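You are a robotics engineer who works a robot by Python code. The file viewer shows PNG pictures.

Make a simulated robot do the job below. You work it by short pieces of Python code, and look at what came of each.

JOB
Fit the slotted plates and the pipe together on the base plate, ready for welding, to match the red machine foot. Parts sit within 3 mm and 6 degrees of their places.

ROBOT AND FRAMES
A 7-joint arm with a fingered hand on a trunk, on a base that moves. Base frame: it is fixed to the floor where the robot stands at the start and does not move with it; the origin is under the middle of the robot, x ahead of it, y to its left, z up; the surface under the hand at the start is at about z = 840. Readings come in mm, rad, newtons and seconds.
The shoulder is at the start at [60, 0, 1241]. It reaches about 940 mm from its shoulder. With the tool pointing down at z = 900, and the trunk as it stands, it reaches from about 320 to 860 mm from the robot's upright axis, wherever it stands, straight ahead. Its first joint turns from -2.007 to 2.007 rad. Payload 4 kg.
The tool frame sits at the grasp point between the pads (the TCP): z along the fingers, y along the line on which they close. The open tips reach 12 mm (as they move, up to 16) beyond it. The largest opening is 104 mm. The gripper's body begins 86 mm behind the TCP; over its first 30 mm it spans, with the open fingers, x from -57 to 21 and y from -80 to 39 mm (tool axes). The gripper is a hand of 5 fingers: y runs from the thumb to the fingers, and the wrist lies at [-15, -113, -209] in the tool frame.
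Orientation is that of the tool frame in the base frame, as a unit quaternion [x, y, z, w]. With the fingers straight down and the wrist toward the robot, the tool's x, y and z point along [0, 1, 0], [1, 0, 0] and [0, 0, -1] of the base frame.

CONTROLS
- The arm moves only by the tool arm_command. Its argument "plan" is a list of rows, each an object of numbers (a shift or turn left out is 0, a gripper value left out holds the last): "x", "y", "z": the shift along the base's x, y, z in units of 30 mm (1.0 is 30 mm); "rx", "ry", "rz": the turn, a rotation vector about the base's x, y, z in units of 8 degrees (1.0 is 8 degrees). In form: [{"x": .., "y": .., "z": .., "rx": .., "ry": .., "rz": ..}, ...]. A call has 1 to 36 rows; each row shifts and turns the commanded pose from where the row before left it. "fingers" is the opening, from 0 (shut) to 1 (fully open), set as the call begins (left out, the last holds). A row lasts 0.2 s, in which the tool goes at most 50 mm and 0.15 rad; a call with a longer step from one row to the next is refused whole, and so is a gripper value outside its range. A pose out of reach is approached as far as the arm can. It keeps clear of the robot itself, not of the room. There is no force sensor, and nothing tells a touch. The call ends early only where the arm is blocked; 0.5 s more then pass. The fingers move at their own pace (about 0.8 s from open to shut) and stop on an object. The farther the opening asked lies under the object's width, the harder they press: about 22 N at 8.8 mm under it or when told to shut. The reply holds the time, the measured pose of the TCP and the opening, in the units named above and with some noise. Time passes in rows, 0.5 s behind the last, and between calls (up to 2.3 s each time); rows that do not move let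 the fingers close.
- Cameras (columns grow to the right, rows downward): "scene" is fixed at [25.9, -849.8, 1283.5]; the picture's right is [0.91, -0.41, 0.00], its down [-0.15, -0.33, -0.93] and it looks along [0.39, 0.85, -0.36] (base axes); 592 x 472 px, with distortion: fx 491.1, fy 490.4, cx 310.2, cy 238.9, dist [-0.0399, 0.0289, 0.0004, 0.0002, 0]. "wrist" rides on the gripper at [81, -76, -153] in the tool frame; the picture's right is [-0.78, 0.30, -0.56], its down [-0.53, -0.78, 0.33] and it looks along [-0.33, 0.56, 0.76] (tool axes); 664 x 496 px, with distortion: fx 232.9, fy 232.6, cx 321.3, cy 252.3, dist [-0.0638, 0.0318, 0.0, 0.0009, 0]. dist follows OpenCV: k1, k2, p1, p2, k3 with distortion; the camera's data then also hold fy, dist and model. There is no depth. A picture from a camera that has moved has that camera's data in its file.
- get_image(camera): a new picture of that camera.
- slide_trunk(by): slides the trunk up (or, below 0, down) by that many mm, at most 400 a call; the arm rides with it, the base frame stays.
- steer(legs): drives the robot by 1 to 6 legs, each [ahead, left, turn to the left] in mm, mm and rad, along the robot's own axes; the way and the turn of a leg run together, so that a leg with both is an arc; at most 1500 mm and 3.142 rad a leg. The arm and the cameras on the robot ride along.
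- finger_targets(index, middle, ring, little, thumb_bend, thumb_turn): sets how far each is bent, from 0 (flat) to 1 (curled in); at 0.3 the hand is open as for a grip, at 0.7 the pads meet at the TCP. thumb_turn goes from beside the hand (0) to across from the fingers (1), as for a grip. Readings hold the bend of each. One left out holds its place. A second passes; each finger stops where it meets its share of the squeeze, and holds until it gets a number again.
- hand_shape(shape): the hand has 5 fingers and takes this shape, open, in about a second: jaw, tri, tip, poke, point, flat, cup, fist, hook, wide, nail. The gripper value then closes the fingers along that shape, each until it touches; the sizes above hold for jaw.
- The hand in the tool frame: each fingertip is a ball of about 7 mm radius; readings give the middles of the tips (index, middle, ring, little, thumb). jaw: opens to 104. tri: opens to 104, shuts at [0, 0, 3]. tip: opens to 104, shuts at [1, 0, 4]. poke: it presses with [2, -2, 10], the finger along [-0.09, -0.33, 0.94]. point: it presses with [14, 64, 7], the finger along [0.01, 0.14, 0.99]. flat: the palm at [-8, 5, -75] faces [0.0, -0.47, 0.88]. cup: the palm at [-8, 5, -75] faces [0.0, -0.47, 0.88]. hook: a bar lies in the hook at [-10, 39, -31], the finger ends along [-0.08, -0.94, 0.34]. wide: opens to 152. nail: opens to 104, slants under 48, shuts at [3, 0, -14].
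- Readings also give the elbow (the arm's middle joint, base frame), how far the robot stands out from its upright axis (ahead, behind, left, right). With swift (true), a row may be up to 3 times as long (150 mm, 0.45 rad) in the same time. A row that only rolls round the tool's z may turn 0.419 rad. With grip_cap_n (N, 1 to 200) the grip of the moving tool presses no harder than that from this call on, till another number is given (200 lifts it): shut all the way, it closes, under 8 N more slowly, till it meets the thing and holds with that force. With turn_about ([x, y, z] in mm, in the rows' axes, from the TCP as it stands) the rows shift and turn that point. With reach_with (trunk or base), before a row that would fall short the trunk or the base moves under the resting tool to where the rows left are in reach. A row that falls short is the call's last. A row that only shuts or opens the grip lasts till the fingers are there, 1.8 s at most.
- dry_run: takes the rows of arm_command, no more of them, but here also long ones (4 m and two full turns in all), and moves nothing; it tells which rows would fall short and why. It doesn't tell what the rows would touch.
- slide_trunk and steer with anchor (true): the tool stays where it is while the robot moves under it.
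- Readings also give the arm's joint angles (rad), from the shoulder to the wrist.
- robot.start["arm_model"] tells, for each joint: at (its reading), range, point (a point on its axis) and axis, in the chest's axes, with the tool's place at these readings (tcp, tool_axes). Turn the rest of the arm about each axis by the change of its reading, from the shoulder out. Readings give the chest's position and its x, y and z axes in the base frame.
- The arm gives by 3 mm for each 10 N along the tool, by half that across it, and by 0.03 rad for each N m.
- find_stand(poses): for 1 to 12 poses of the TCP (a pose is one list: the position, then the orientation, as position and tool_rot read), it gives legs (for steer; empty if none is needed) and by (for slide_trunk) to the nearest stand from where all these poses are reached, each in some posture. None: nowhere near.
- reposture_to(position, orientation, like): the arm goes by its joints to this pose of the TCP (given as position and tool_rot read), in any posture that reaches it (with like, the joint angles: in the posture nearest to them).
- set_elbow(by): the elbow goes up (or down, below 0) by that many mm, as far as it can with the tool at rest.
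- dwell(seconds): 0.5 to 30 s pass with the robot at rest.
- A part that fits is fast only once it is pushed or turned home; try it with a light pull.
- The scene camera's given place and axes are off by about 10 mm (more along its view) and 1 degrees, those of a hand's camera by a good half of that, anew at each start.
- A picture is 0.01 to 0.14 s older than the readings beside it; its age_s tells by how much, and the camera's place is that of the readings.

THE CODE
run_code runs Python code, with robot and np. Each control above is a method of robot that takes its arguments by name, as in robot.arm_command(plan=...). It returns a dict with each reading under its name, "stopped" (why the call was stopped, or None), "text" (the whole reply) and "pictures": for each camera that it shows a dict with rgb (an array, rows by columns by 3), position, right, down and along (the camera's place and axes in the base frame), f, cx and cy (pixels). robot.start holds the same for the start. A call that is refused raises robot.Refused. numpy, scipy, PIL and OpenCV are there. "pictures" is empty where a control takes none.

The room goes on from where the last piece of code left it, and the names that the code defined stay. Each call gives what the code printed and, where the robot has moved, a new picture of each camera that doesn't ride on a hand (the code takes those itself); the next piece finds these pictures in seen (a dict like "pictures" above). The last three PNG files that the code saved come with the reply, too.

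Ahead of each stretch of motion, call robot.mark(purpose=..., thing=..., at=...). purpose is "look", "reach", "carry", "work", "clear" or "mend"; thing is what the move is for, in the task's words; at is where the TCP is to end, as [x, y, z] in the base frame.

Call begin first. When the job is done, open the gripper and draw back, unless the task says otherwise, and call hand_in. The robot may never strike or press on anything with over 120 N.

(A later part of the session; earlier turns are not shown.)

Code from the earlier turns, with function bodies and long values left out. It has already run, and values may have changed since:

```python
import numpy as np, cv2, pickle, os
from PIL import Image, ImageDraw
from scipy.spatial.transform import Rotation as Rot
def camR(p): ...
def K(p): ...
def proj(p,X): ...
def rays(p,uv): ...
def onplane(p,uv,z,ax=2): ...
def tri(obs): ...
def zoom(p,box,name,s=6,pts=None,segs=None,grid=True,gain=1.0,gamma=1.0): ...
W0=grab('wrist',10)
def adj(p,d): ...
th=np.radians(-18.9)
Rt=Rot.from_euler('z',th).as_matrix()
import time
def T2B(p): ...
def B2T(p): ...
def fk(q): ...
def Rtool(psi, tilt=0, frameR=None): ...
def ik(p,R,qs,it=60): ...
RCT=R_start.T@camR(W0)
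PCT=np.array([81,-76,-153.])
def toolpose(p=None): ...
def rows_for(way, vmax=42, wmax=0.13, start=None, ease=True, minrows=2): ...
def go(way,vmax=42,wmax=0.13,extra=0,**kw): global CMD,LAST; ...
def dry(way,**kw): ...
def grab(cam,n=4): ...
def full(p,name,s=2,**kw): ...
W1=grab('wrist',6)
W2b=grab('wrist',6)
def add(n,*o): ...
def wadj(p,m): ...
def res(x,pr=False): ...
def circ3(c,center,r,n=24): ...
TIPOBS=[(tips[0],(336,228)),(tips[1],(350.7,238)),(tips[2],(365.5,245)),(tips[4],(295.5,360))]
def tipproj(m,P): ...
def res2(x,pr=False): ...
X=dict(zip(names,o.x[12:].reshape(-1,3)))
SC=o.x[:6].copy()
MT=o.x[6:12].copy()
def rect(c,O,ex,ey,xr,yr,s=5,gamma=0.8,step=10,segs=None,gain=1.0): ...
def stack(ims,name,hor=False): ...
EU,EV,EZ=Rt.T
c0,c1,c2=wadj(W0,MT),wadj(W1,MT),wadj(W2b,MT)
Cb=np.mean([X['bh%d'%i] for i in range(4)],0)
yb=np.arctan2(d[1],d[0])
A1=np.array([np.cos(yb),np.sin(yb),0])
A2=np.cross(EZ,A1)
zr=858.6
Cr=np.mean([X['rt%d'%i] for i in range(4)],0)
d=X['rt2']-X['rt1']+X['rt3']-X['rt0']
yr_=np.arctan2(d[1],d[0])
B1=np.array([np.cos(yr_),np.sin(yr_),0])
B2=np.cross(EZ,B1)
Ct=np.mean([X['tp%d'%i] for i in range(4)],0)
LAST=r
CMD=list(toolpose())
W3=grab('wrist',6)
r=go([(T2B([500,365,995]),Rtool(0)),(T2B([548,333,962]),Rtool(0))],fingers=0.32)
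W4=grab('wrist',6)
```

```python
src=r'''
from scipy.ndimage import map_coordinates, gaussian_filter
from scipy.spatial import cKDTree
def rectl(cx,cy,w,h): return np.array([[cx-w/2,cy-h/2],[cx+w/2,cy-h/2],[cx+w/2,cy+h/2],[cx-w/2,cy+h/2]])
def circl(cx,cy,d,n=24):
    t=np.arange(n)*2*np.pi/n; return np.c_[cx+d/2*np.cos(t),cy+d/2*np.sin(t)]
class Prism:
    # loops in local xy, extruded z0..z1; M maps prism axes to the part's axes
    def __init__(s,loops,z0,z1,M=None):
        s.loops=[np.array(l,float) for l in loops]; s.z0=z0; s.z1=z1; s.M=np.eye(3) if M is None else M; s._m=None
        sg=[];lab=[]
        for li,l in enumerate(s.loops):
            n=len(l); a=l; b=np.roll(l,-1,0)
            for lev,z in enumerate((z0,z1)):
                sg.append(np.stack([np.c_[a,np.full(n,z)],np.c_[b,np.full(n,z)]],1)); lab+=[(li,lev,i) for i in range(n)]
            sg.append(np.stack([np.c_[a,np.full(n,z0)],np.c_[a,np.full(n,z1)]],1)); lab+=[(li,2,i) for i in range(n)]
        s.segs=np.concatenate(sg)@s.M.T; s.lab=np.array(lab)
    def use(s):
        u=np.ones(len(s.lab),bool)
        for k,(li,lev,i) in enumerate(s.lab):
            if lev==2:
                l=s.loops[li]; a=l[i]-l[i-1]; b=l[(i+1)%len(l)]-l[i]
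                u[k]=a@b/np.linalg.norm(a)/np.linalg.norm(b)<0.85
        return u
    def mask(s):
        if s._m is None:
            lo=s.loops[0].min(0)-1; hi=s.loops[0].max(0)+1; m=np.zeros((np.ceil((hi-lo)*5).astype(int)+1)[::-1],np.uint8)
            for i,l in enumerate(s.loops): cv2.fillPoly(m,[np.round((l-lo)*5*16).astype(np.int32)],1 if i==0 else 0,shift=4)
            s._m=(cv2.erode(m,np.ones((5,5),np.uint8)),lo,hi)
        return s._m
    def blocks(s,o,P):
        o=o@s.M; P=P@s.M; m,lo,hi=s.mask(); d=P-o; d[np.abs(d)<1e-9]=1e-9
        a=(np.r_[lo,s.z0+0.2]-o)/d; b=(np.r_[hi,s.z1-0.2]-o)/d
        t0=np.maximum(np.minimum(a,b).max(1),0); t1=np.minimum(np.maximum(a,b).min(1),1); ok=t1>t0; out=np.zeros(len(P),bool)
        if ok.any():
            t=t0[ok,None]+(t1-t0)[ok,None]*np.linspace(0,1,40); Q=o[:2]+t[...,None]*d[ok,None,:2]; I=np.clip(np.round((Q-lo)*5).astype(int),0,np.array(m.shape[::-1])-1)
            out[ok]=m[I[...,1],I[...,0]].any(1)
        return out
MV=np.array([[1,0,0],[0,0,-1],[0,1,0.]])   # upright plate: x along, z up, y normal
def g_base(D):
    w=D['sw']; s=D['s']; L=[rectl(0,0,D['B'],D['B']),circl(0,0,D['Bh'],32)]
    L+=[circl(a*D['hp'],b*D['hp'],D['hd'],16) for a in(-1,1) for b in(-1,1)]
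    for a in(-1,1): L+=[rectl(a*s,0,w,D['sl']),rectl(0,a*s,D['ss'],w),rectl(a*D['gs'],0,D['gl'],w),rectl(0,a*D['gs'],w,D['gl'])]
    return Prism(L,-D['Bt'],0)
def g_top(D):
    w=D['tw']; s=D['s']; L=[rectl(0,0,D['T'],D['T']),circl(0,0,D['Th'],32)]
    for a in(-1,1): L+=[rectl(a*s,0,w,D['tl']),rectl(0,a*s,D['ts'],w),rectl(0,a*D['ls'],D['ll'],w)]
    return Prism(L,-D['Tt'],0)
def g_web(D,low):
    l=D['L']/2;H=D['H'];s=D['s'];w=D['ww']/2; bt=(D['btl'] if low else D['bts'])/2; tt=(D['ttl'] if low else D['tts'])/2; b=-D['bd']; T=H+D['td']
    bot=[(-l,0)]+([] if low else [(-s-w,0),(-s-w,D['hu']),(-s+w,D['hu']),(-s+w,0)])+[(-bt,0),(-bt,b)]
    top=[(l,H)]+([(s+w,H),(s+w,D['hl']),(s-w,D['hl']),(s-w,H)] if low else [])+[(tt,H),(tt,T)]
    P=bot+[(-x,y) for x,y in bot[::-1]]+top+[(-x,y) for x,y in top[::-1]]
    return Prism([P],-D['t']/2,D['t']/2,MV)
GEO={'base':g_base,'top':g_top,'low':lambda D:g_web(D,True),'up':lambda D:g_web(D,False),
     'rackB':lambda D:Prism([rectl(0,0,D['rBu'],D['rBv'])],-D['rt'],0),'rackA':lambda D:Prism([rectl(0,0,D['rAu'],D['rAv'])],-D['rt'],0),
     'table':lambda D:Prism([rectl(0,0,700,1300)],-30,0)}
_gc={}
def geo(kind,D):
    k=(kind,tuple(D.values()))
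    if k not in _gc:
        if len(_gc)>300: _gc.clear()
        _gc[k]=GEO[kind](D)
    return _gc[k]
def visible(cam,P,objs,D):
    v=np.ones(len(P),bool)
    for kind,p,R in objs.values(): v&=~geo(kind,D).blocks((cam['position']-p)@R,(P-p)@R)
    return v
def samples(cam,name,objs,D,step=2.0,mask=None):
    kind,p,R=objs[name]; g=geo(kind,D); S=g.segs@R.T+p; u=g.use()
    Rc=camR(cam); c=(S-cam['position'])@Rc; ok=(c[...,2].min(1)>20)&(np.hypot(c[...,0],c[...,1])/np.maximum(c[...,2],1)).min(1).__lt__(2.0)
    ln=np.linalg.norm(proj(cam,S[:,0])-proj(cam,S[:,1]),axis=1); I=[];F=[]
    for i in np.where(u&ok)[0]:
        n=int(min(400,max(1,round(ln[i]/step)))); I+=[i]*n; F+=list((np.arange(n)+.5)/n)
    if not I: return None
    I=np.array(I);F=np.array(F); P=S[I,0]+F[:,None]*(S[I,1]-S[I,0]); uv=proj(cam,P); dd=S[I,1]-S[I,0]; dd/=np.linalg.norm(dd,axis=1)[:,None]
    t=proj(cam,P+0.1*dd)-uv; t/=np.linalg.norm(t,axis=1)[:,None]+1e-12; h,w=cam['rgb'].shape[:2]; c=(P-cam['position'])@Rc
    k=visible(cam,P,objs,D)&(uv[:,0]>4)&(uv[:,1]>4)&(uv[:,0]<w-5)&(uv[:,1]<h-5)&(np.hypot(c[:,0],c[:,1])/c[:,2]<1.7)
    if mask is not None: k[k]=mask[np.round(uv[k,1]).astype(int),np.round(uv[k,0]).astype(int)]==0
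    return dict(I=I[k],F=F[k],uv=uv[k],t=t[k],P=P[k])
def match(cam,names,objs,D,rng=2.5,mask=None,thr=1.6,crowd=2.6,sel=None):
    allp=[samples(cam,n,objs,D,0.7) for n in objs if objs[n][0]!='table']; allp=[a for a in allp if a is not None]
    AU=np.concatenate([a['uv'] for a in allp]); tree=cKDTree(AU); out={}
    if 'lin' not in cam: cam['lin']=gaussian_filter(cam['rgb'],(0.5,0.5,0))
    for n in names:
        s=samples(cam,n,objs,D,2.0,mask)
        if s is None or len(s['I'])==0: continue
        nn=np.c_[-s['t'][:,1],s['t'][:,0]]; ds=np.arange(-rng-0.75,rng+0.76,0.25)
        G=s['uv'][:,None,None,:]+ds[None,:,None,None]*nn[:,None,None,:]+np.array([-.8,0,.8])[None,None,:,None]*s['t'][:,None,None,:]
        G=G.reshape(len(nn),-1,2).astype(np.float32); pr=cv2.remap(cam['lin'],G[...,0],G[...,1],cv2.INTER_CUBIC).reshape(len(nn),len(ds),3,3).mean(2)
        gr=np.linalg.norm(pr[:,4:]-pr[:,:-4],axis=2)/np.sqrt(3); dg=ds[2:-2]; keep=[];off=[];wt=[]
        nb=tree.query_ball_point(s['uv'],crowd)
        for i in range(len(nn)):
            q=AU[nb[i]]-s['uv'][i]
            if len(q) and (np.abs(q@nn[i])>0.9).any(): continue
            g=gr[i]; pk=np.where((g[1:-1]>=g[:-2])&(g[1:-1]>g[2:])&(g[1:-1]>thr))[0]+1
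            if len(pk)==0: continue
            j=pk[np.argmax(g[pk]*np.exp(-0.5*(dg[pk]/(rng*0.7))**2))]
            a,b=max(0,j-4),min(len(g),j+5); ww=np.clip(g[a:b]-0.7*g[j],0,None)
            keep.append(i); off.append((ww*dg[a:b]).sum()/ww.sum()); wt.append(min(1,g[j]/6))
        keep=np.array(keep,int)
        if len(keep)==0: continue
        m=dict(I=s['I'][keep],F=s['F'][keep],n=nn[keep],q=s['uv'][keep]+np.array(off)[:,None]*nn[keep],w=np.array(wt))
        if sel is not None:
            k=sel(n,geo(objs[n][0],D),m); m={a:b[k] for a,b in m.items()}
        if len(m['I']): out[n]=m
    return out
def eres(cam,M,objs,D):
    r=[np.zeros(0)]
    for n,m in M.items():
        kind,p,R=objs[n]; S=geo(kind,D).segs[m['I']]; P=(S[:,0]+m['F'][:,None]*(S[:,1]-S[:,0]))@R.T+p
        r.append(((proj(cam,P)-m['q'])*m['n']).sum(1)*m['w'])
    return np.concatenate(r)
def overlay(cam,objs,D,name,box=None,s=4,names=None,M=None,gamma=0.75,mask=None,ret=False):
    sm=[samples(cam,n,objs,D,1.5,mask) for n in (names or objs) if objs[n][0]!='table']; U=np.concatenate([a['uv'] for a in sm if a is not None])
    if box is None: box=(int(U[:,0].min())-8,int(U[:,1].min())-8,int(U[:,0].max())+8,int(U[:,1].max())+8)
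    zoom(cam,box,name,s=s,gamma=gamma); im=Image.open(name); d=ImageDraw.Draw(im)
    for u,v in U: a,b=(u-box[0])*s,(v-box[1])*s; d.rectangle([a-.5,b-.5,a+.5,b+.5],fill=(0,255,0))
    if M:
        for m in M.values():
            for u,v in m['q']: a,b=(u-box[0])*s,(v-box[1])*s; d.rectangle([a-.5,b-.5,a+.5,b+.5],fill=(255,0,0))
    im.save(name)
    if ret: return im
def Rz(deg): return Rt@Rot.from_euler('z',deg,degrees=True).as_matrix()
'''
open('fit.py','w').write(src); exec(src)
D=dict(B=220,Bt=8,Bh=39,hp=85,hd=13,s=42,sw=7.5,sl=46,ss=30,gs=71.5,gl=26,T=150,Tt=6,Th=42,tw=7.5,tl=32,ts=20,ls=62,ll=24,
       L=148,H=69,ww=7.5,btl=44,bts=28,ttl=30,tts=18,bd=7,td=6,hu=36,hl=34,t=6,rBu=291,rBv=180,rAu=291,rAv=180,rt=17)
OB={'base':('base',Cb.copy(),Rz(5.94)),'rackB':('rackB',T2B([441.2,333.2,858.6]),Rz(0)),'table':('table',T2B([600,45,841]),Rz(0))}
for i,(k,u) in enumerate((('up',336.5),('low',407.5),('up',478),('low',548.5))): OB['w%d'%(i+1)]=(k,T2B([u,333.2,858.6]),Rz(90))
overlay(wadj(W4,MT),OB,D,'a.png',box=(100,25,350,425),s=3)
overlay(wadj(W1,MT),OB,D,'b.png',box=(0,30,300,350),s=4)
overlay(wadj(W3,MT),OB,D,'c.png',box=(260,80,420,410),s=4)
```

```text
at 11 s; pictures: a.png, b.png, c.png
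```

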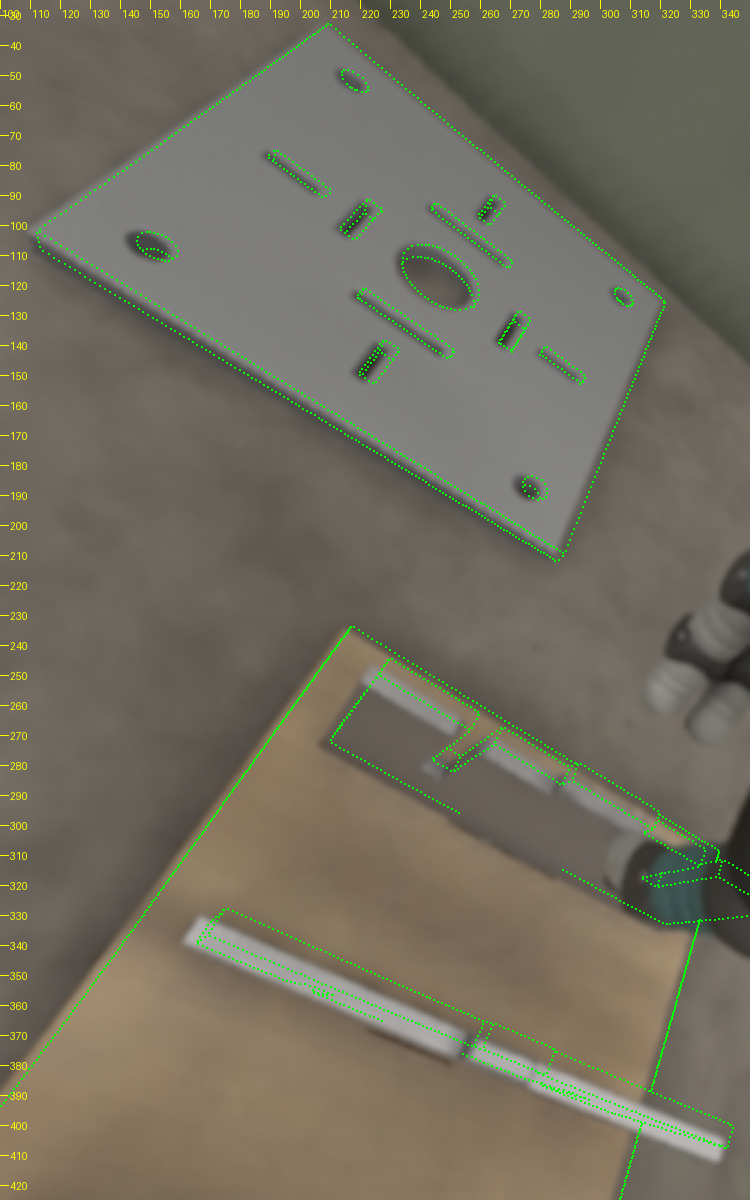

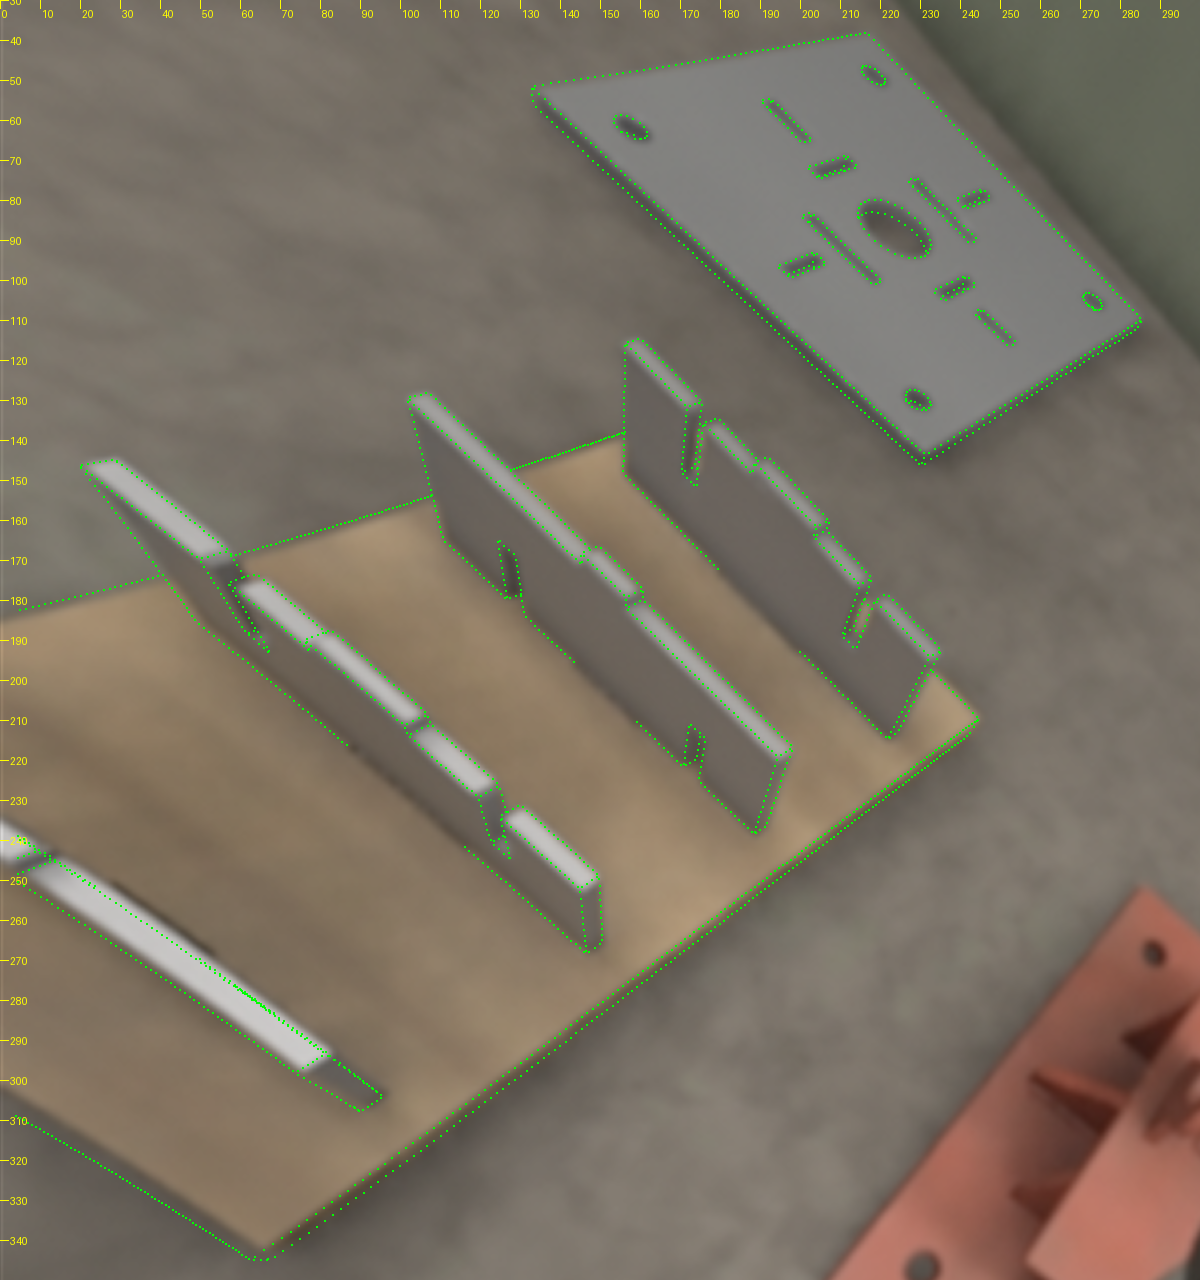

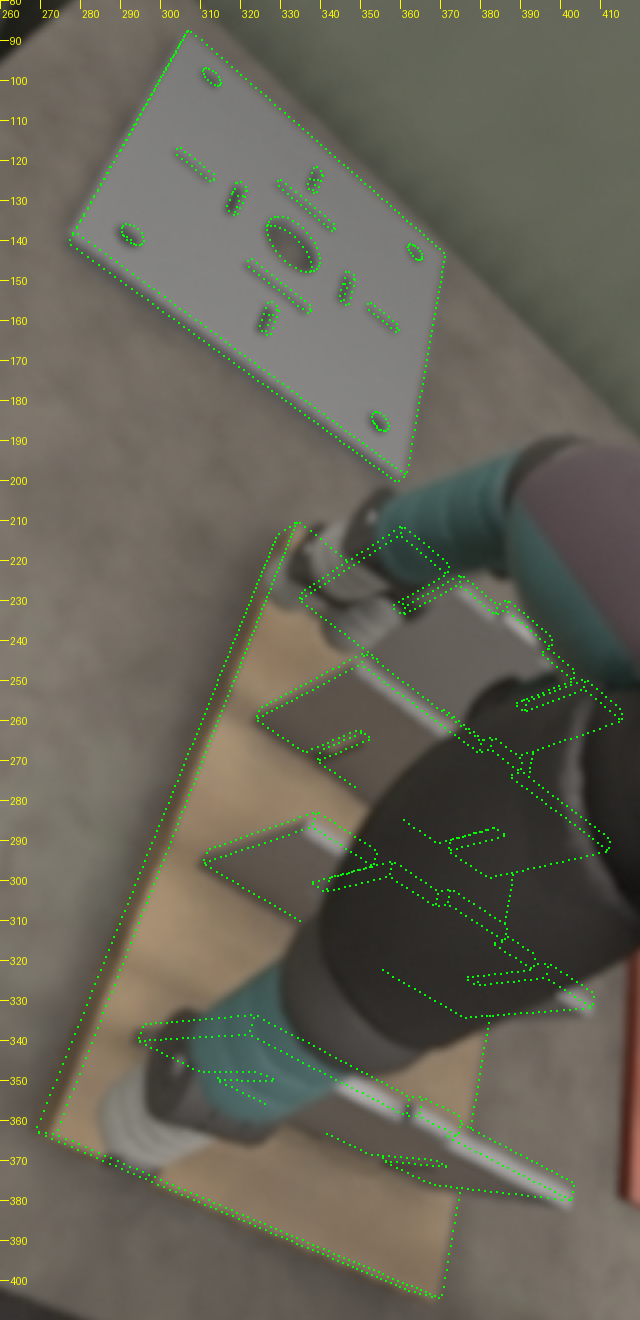

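```python
src2=r'''
def pmask(*polys):
    m=np.zeros((496,664),np.uint8)
    for p in polys: cv2.fillPoly(m,[np.array(p,np.int32)],1)
    return m
BODY=[(384,190),(405,186),(440,195),(490,228),(560,280),(664,262),(664,496),(520,496),(490,430),(488,402),(445,365),(420,318),(384,240)]
M_OPEN=pmask(BODY,[(388,190),(345,203),(323,225),(335,245),(360,255),(385,255),(350,278),(325,318),(295,332),(280,358),(288,377),(305,377),(330,368),(352,352),(375,345),(425,318)])
def handmask(p):
    # fingers drawn from the tips that were read
    tp=tipproj(MT,p['tips']); m=pmask(BODY,[(388,188),(345,206),(335,222),(350,240),(372,252),(348,275),(335,305),(330,335),(350,350),(375,345),(425,318)])
    for i,k in ((0,(345,222)),(1,(362,232))):
        cv2.line(m,tuple(int(v) for v in tp[i]),k,1,27)
    cv2.line(m,tuple(int(v) for v in tp[4]),(345,322),1,27); 
    q=tp[4]*0.7+np.array([325,335])*0.3; cv2.line(m,tuple(int(v) for v in q),(345,325),1,34)
    return m
def camof(p,m=None,j=None,fs=None):
    m=MT if m is None else m; fs=FS if fs is None else fs
    if p['f']>400: c=adj(p,SC if j is None else SC+j)
    else:
        c=wadj(p,m); c['f']=p['f']*(1+fs[0]); c['fy']=p['fy']*(1+fs[0]); c['cx']=p['cx']+fs[1]; c['cy']=p['cy']+fs[2]; c['dist']=p['dist']+np.r_[fs[3],0,0,0,0]
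        if j is not None: c=adj(c,j)
    if 'lin' not in p: p['lin']=gaussian_filter(p['rgb'],(0.5,0.5,0))
    c['lin']=p['lin']; return c
def movep(o,d):
    # d: shift (3) and turn (3) in the part's own axes
    k,p,R=o; return (k,p+R@d[:3],R@Rot.from_rotvec(d[3:]).as_matrix())
def selgood(n,g,m):
    lab=g.lab[m['I']]
    if n.startswith('rack') or n=='base': return lab[:,1]==1
    return np.ones(len(lab),bool)
def ba(views,OB,D,free,dims={},jit=(0.3,0.0005),mount=True,fsig=None,rngs=(5,3,2,1.5),extra=None,pr=True):
    # views: list of dict(p,mask,names,objs)  free: name -> sigma(6)
    global MT,FS
    OB=dict(OB); D=dict(D); fn=list(free); dn=list(dims); nv=len(views)
    sig=np.r_[[4,4,4,.007,.007,.007] if mount else np.zeros(6),np.zeros(4) if fsig is None else fsig,np.concatenate([free[n] for n in fn]+[[]]),[dims[k] for k in dn],np.concatenate([np.repeat(v.get('jit',jit),3) for v in views])]
    act=np.where(sig>0)[0]; x0=np.zeros(len(sig)); mu=np.zeros(len(sig)); x0[:6]=MT; x0[6:10]=FS
    if not mount: mu[:6]=MT
    for i,v in enumerate(views): x0[len(sig)-6*nv+6*i:][:6]=v.get('j',np.zeros(6))
    def unp(x):
        o=dict(OB); k=10
        for n in fn: o[n]=movep(OB[n],x[k:k+6]); k+=6
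        d=dict(D)
        for n in dn: d[n]=D[n]+x[k]; k+=1
        return o,d,x[k:].reshape(-1,6)
    def vobj(v,o): return {n:o[n] for n in v['objs']} if 'objs' in v else o
    x=x0.copy()
    for rng in rngs:
        o,d,J=unp(x); Ms=[match(camof(v['p'],x[:6],J[i],x[6:10]),v['names'],vobj(v,o),d,rng,v.get('mask'),sel=v.get('sel',selgood)) for i,v in enumerate(views)]
        def one(x,i,o,d,J): return eres(camof(views[i]['p'],x[:6],J[i],x[6:10]),Ms[i],o,d)
        def allr(x,only=None,base=None):
            o,d,J=unp(x); return [one(x,i,o,d,J) if only is None or only==i else base[i] for i in range(nv)]
        for it in range(4):
            b=allr(x); r=np.concatenate(b); Jm=np.zeros((len(r),len(act))); e0=extra(x,*unp(x)[:2]) if extra else np.zeros(0); Je=np.zeros((len(e0),len(act)))
            if it%2==0:
                for c,a in enumerate(act):
                    h=min(sig[a],1)*0.01; y=x.copy(); y[a]+=h; k=a-(len(sig)-6*nv)
                    Jm[:,c]=(np.concatenate(allr(y,k//6 if k>=0 else None,b))-r)/h
                    if extra and k<0: Je[:,c]=(extra(y,*unp(y)[:2])-e0)/h
                Jk,Jek=Jm,Je
            Jm,Je=Jk,Jek; s=max(0.25,rng/6); w=1/(1+(r/s)**2)/0.7**2
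            H=Jm.T@(Jm*w[:,None])+np.diag(1/sig[act]**2)+Je.T@Je; g=Jm.T@(r*w)+(x-mu)[act]/sig[act]**2+Je.T@e0
            x[act]-=np.linalg.solve(H,g)
    sd=np.zeros(len(sig)); sd[act]=np.sqrt(np.diag(np.linalg.inv(H))); o,d,J=unp(x); b=allr(x); DEG=np.r_[1,1,1,57.3,57.3,57.3]
    if mount: MT=x[:6].copy()
    if fsig is not None: FS=x[6:10].copy()
    for i,v in enumerate(views): v['j']=J[i].copy(); v['M']=Ms[i]; v['cam']=camof(v['p'],x[:6],J[i],x[6:10])
    if pr:
        if mount: print('mount',x[:6]*DEG,'sd',sd[:6]*DEG,'fs',x[6:10]*[100,1,1,100])
        for i,v in enumerate(views): print(' view',i,{n:len(m['I']) for n,m in Ms[i].items()},'med %.2f'%np.median(np.abs(b[i])) if len(b[i]) else '',B2T(J[i][:3]),B2T(J[i][3:])*57.3)
        for k,n in enumerate(fn): print(' ',n,B2T(o[n][1]),'zyx',Rot.from_matrix(Rt.T@o[n][2]).as_euler('ZYX',degrees=True),'sd',sd[10+6*k:16+6*k]*DEG)
        if dn: print({n:(round(d[n],2),round(sd[10+6*len(fn)+k],2)) for k,n in enumerate(dn)})
    return o,d
'''
open('fit2.py','w').write(src2); exec(src2)
FS=np.zeros(4)
allw=['base','rackB','w1','w2','w3','w4']
V=[dict(p=W0,mask=M_OPEN,names=allw),dict(p=W1,mask=M_OPEN,names=allw),dict(p=W2b,mask=M_OPEN,names=allw),dict(p=W3,mask=M_OPEN,names=allw),dict(p=W4,mask=handmask(W4),names=allw)]
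t0=time.time()
ba(V[4:],OB,D,{},jit=(5,0.01),mount=False,rngs=(8,6,4,3,2)); print(time.time()-t0)
overlay(V[4]['cam'],OB,D,'a.png',box=(20,25,400,496),s=3,M=V[4]['M'])
```

```text
view 0 {'base': 437, 'rackB': 434, 'w2': 207, 'w3': 143, 'w4': 138} med 0.19 [ 4.68 -3.21  2.7 ] [0.19 0.45 0.15]
2.3202202320098877
at 11 s; pictures: a.png
```

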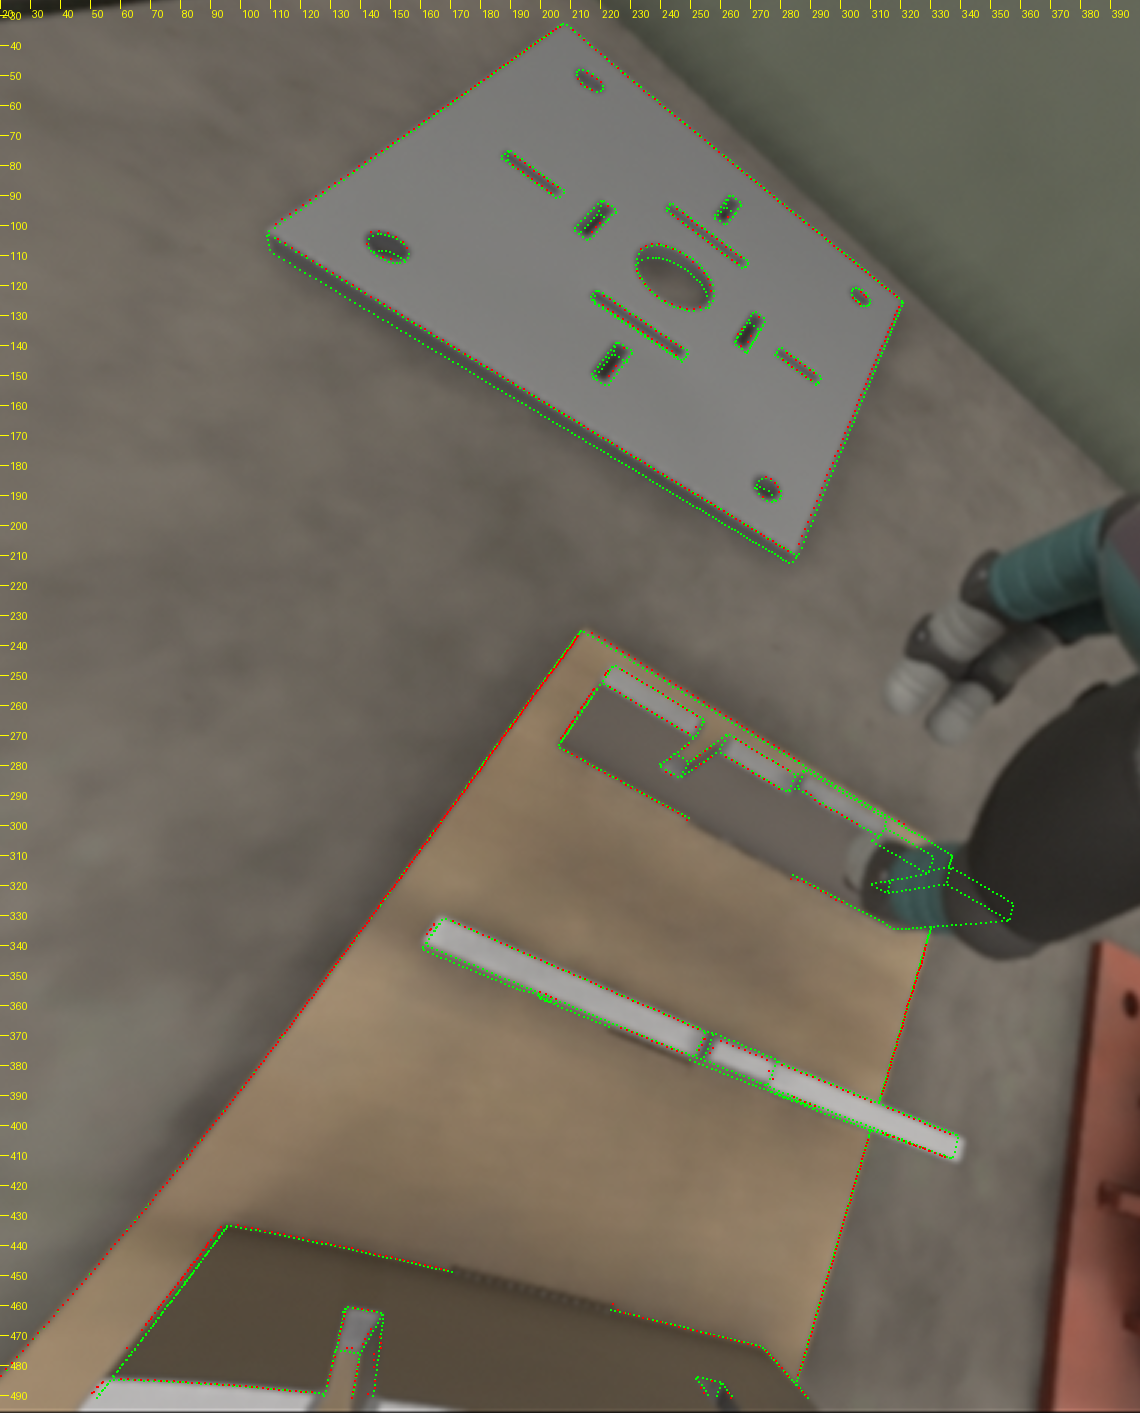

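```python
TIPOBS+=[(W4['tips'][0],(323.5,254.3)),(W4['tips'][1],(338,263.7))]
def tipextra(x,o,d):
    c=camof(W0,x[:6],None,x[6:10]); t,R=toolpose(W0)
    return (proj(c,t+np.array([a for a,b in TIPOBS])@R.T)-np.array([b for a,b in TIPOBS])).ravel()/0.8
flat=[8,8,8,0,0,0.02]; wf=[8,8,8,0.02,0.001,0.02]
t0=time.time()
OB1,D1=ba(V,OB,D,{'base':flat,'rackB':flat,'w1':wf,'w2':wf,'w3':wf,'w4':wf},dims=dict(B=3,hp=2,s=1,gs=1,L=3,H=3,rBu=3,rBv=3,t=1,td=1,ww=1,hu=2,hl=2,Bh=2,hd=2,ttl=2,tts=2),jit=(1.0,0.002),rngs=(3,2.5,2),extra=tipextra,fsig=[0.003,1,1,0.003])
print(time.time()-t0)
```

```text
mount [-3.95 -5.16  6.71  0.6  -0.19 -0.11] sd [0.62 0.63 0.91 0.1  0.1  0.11] fs [ 0.09 -0.33 -0.78  0.01]
 view 0 {'base': 157, 'rackB': 177, 'w2': 12, 'w3': 141, 'w4': 161} med 0.07 [ 0.54 -0.31 -0.28] [-0.08 -0.15 -0.02]
 view 1 {'base': 241, 'rackB': 236, 'w1': 151, 'w2': 194, 'w3': 166, 'w4': 125} med 0.10 [-0.84  0.55  0.05] [ 0.01  0.07 -0.01]
 view 2 {'base': 140, 'rackB': 93, 'w1': 59, 'w2': 26, 'w3': 25, 'w4': 38} med 0.18 [0.2  0.11 0.56] [0.05 0.01 0.03]
 view 3 {'base': 183, 'rackB': 123, 'w1': 63, 'w2': 34, 'w3': 18} med 0.11 [0.23 0.22 0.81] [ 0.03  0.   -0.02]
 view 4 {'base': 475, 'rackB': 436, 'w2': 221, 'w3': 157, 'w4': 141} med 0.07 [ 0.17 -0.71 -0.84] [-0.01  0.04  0.03]
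  base [774.89 491.07 846.25] zyx [5.9 0.  0. ] sd [1.22 1.02 1.2  0.   0.   0.12]
  rackB [439.18 334.03 855.09] zyx [0.04 0.   0.  ] sd [0.83 0.7  1.12 0.   0.   0.11]
  w1 [333.36 334.54 856.43] zyx [90.22 -0.01  0.68] sd [0.79 0.82 1.18 0.15 0.06 0.16]
  w2 [404.16 334.23 855.62] zyx [90.02 -0.    0.12] sd [0.7  0.82 1.17 0.13 0.05 0.11]
  w3 [474.4  334.24 855.54] zyx [90.04  0.   -0.12] sd [0.71 0.87 1.16 0.17 0.06 0.11]
  w4 [544.63 334.19 855.14] zyx [90.05 -0.   -0.22] sd [0.73 0.91 1.17 0.17 0.06 0.13]
{'B': (np.float64(220.57), np.float64(0.55)), 'hp': (np.float64(84.83), np.float64(0.29)), 's': (np.float64(42.05), np.float64(0.13)), 'gs': (np.float64(71.62), np.float64(0.89)), 'L': (np.float64(149.76), np.float64(0.34)), 'H': (np.float64(69.96), np.float64(0.33)), 'rBu': (np.float64(289.92), np.float64(0.55)), 'rBv': (np.float64(180.19), np.float64(0.34)), 't': (np.float64(5.95), np.float64(0.05)), 'td': (np.float64(5.69), np.float64(0.26)), 'ww': (np.float64(7.24), np.float64(0.16)), 'hu': (np.float64(35.97), np.float64(1.61)), 'hl': (np.float64(34.19), np.float64(0.63)), 'Bh': (np.float64(37.57), np.float64(0.36)), 'hd': (np.float64(12.51), np.float64(0.4)), 'ttl': (np.float64(30.22), np.float64(1.56)), 'tts': (np.float64(18.09), np.float64(0.49))}
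10.817679643630981
at 11 s; pictures: none, as the robot has not moved
```

```python
D.update(B=220,hp=85,s=42,L=150,H=70,rBu=290,rBv=180,rAu=290,rAv=180,t=6,td=6,ww=7.4,hu=35.5,hl=34.5,Bh=37.6,hd=12.6,rt=16)
OB,D=ba(V,OB1,D,{'base':flat,'rackB':flat,'w1':wf,'w2':wf,'w3':wf,'w4':wf},jit=(0.7,0.001),rngs=(2,2),extra=tipextra)
OB['table']=('table',T2B([600,45,839]),Rz(0))
g=OB['w4'][1]+np.array([0,0,51])-V[4]['j'][:3]
robot.mark(purpose='reach',thing='slotted plate (first lower web)',at=g.round().tolist())
r=go([(g+[0,0,35],Rtool(0)),(g,Rtool(0))],vmax=20)
Wa=grab('wrist',4)
v=dict(p=Wa,mask=handmask(Wa),names=allw); ba([v],OB,D,{},jit=(2,0.004),mount=False,rngs=(4,2.5,2))
def intool(o,v):
    c=v['cam']; Rc=camR(c); Rl=Rc@(Rot.from_rotvec(MT[3:]).as_matrix()@RCT).T; t=c['position']-Rl@(PCT+MT[:3])
    return (o[1]-t)@Rl, Rl.T@o[2], t, Rl
print('web in tool',intool(OB['w4'],v)[0])
overlay(v['cam'],OB,D,'a.png',box=(140,180,400,420),s=4)
```

```text
mount [-3.87 -5.09  6.87  0.6  -0.23 -0.11] sd [0.55 0.54 0.83 0.05 0.04 0.08] fs [ 0.09 -0.33 -0.78  0.01]
 view 0 {'base': 160, 'rackB': 178, 'w2': 11, 'w3': 140, 'w4': 167} med 0.08 [ 0.79 -0.35 -0.19] [-0.03 -0.1   0.  ]
 view 1 {'base': 241, 'rackB': 237, 'w1': 151, 'w2': 197, 'w3': 166, 'w4': 126} med 0.10 [-1.02  0.72  0.27] [ 0.01  0.08 -0.  ]
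 view 2 {'base': 140, 'rackB': 93, 'w1': 60, 'w2': 26, 'w3': 25, 'w4': 38} med 0.20 [0.08 0.28 0.36] [ 0.03 -0.01  0.01]
 view 3 {'base': 182, 'rackB': 123, 'w1': 62, 'w2': 35, 'w3': 19} med 0.13 [0.1  0.15 0.55] [ 0.02 -0.01 -0.04]
 view 4 {'base': 476, 'rackB': 434, 'w2': 226, 'w3': 153, 'w4': 141} med 0.07 [ 0.06 -0.78 -0.98] [-0.01  0.04  0.02]
  base [774.16 490.63 846.46] zyx [5.9 0.  0. ] sd [0.67 0.72 0.94 0.   0.   0.09]
  rackB [439.04 333.93 855.12] zyx [0.04 0.   0.  ] sd [0.66 0.57 0.9  0.   0.   0.08]
  w1 [333.16 334.44 856.33] zyx [90.22 -0.01  0.72] sd [0.66 0.67 0.95 0.11 0.06 0.14]
  w2 [404.03 334.   855.21] zyx [90.01  0.01  0.13] sd [0.57 0.65 0.92 0.06 0.05 0.08]
  w3 [474.29 334.07 855.31] zyx [90.05  0.01 -0.1 ] sd [0.57 0.67 0.92 0.12 0.05 0.09]
  w4 [544.5  333.98 855.07] zyx [90.02  0.   -0.28] sd [0.57 0.66 0.93 0.11 0.06 0.11]
rows 5 stopped None | err [-1.15 -1.05 -0.52] [-0.15  0.14  0.07] | at [543.29 333.71 906.53] grip 34.0 q [-0.307, 0.887, 0.199, 2.189, 0.955, -0.709, -0.255]
 view 0 {'base': 511, 'rackB': 398, 'w2': 131, 'w3': 284, 'w4': 154} med 0.11 [ 0.56  0.27 -0.22] [-0.09  0.02 -0.  ]
web in tool [ 0.46  0.86 51.33]
at 13 s; pictures: scene, a.png
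```

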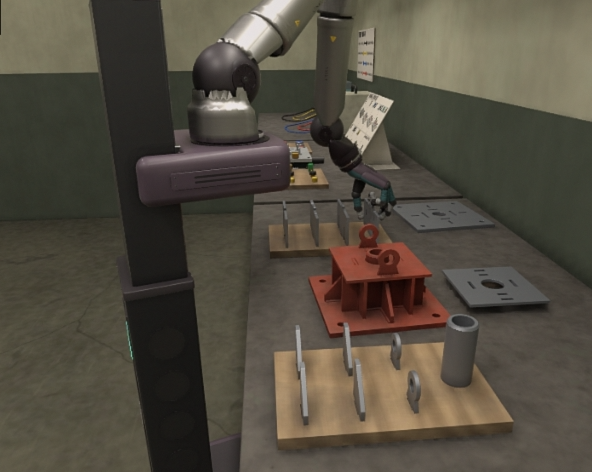

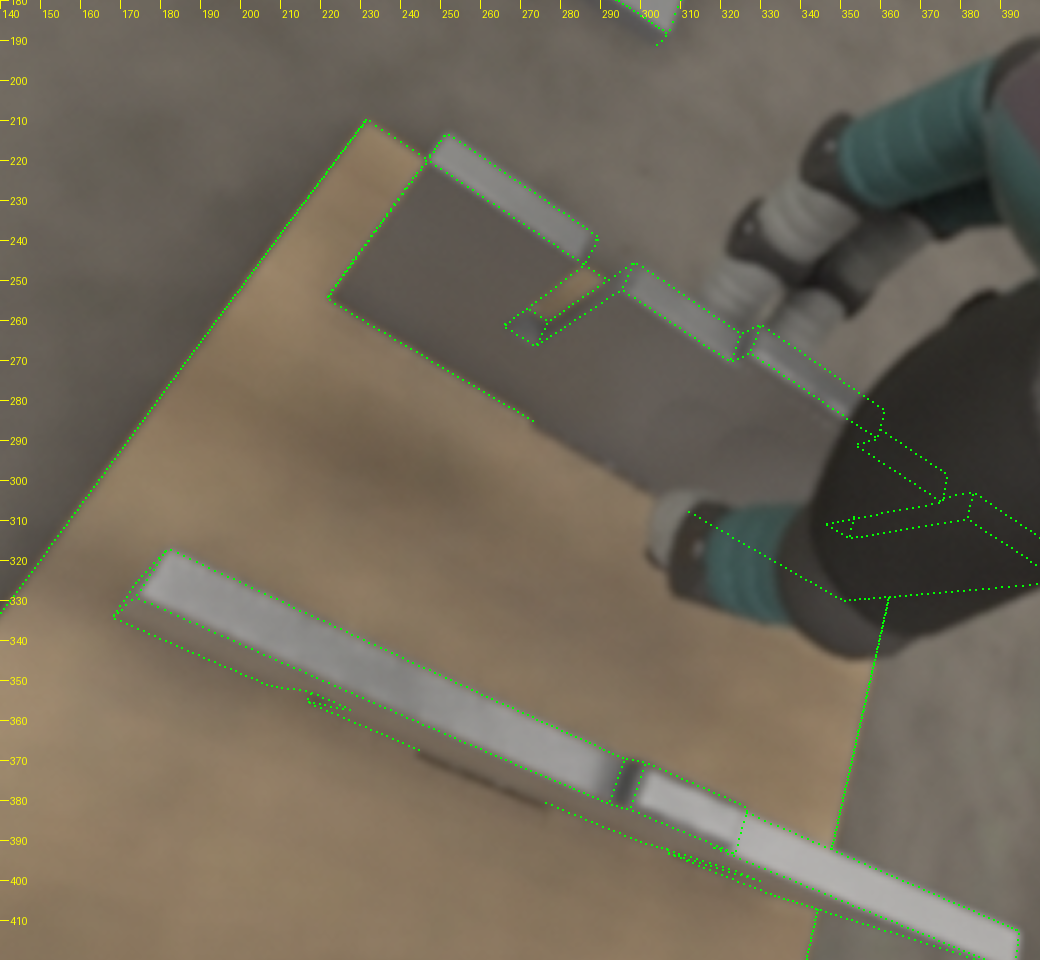

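```python
V.append(v)
def grip(f,**kw):
    global LAST
    r=robot.arm_command(plan=[{'x':0}],fingers=f,**kw); LAST=r; p,R=toolpose()
    print('grip',r['grip_width'],r['fingertips'],r['bend'],'stopped',r['stopped'],'at',B2T(p),'t',r['t']); return r
r=grip(0)
def fitpart(name,p,obs,sig=(4,4,4,.08,.05,.08),rngs=(6,4,2.5,2),ref=None,jit=(1.5,0.003),mask=None,pr=True):
    v=dict(p=p,mask=handmask(p) if mask is None else mask,names=[name]+(ref or []))
    o,_=ba([v],obs,D,{name:list(sig)},jit=jit if ref else (0,0),mount=False,rngs=rngs,pr=pr)
    a,b,t,Rl=intool(o[name],v); v['it']=(a,b); v['tool']=(t,Rl)
    if pr: print('  in tool',a,b.round(3).tolist())
    return o,v
Wb=grab('wrist',4)
o,v=fitpart('w4',Wb,OB,ref=['base','rackB','w3'])
overlay(v['cam'],o,D,'a.png',box=(200,180,400,360),s=5,M=v['M'])
```

```text
grip 1.3 [[9.1, 6.0, 3.4], [-9.1, 5.6, 4.8], [-24.1, -6.8, -56.9], [-36.9, -8.3, -62.5], [0.9, -9.7, 3.1]] [0.7, 0.7, 0.96, 0.97, 0.68, 1.0] stopped None at [543.45 333.96 906.38] t 14.3
 view 0 {'w4': 118, 'base': 511, 'rackB': 398, 'w3': 288} med 0.10 [ 0.45  0.26 -0.28] [-0.09  0.01  0.01]
  w4 [544.83 333.82 854.7 ] zyx [89.74  0.2  -1.94] sd [0.18 0.88 0.9  0.89 0.24 0.34]
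  in tool [ 0.03  1.05 51.5 ] [[1.0, 0.006, -0.001], [0.006, -0.999, -0.036], [-0.001, 0.036, -0.999]]
at 14 s; pictures: scene, a.png
```

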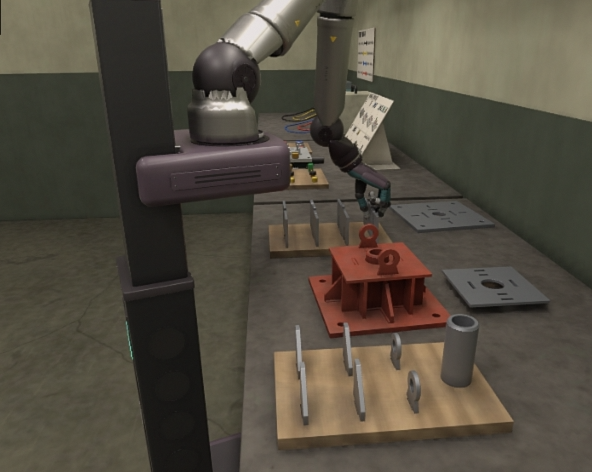

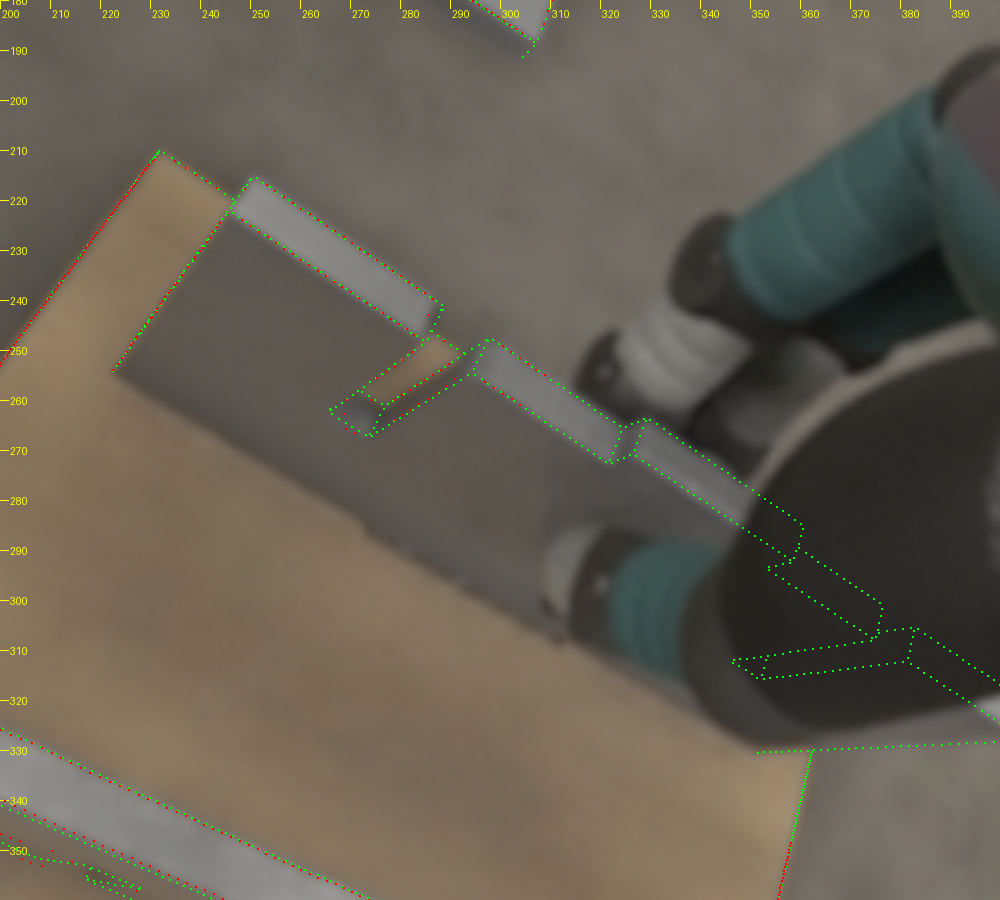

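```python
def slotpose(x,y,yaw,z=0,ref='base'):
    k,p,R=OB[ref]; return p+R@np.array([x,y,z]),R@Rot.from_euler('z',yaw,degrees=True).as_matrix()
def tool_for(target,it,dz=0):
    P,Rp=target; a,b=it; R=Rp@b.T; return P+np.array([0,0,dz])-R@a,R
IT=v['it']; TG=slotpose(42,0,90)
p0=CMD[0].copy(); pe=TG[0]+[0,0,51.5+22]
robot.mark(purpose='carry',thing='slotted plate (first lower web)',at=(TG[0]+[0,0,51.5]).round().tolist())
way=[(p0+[0,0,16],Rtool(0)),(p0+T2B([8,4,34]),Rtool(0)),(pe+T2B([-40,-25,16]),Rtool(5)),(pe,Rtool(5.9))]
dry(way,vmax=32)
r=go(way,vmax=32); print(r['fingertips'],r['grip_width'])
Wc=grab('wrist',6); full(Wc,'a.png',gamma=0.8)
```

```text
13 every row is in reach
fingertips at the last pose, as now bent (base frame): [[941.0, 211.0, 916.0], [937.0, 194.0, 916.0], [921.0, 181.0, 977.0], [917.0, 170.0, 983.0], [924.0, 206.0, 917.0]]
rows 13 stopped None | err [-0.32 -1.66 -0.82] [-0.18 -0.08  0.03] | at [815.62 493.29 919.14] grip 0.0 q [-0.171, 1.258, 0.318, 1.038, 1.89, -0.569, -1.73]
[[9.2, 6.8, 4.7], [-8.1, 5.3, 4.2], [-25.1, -5.0, -65.0], [-37.3, -6.4, -70.1], [1.0, -8.6, 3.5]] 0.0
at 18 s; pictures: scene, a.png
```

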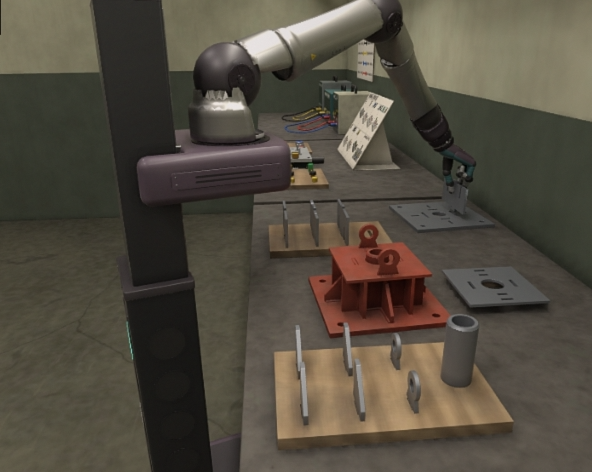

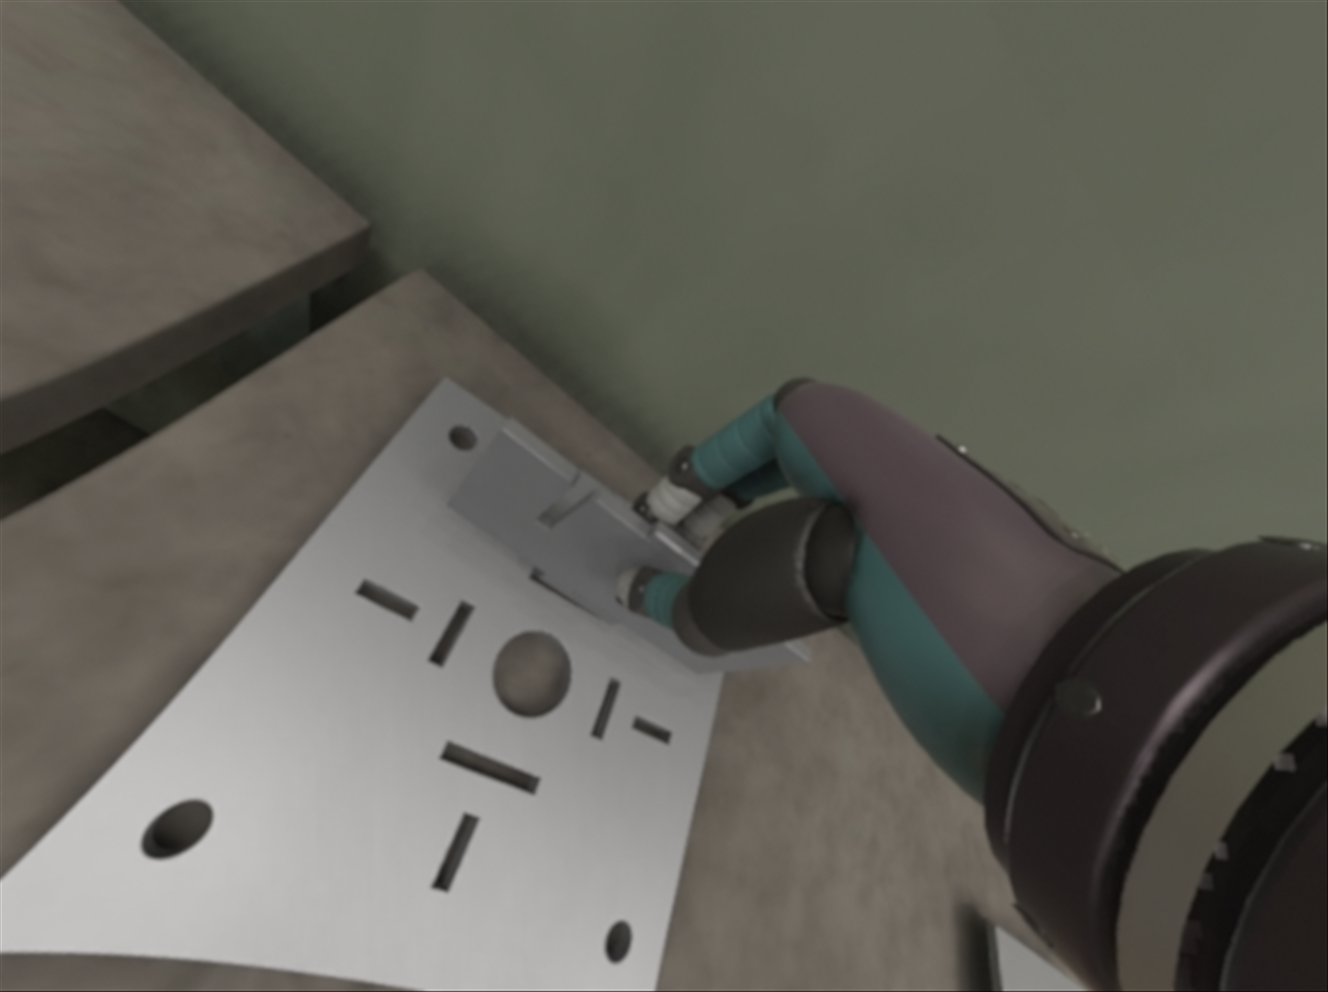

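```python
def enh(p,lo=None,hi=None,box=None):
    q=dict(p); a=p['rgb']; 
    if lo is None:
        s=a[box[1]:box[3],box[0]:box[2]].mean(2); lo,hi=np.percentile(s,[12,99])
    q['rgb']=np.clip((a-lo)/(hi-lo)*235+10,0,255); return q
def held(name,it,p):
    t,R=toolpose(p); return (OB[name][0],t+R@it[0],R@it[1])
o=dict(OB); o['w4']=held('w4',IT,Wc)
vb=dict(p=Wc,mask=handmask(Wc)|pmask([(215,255),(252,200),(410,325),(355,345)]),names=['base']); _,D2=ba([vb],o,D,{},dims=dict(sw=1,sl=2,ss=2,gs=1,gl=2,Bh=2,hd=2),jit=(2,0.004),mount=False,rngs=(5,3,2,2))
zoom(enh(Wc,60,160),(210,190,420,350),'a.png',s=7)
overlay(enh(vb['cam'],60,160),o,D2,'b.png',box=(210,190,420,350),s=7,gamma=1)
```

```text
view 0 {'base': 689} med 0.06 [-0.6  -0.64 -0.51] [ 0.17  0.07 -0.11]
{'sw': (np.float64(6.65), np.float64(0.09)), 'sl': (np.float64(44.69), np.float64(0.54)), 'ss': (np.float64(28.72), np.float64(0.59)), 'gs': (np.float64(71.78), np.float64(0.23)), 'gl': (np.float64(24.57), np.float64(0.45)), 'Bh': (np.float64(38.67), np.float64(0.18)), 'hd': (np.float64(14.07), np.float64(0.11))}
at 18 s; pictures: a.png, b.png
```

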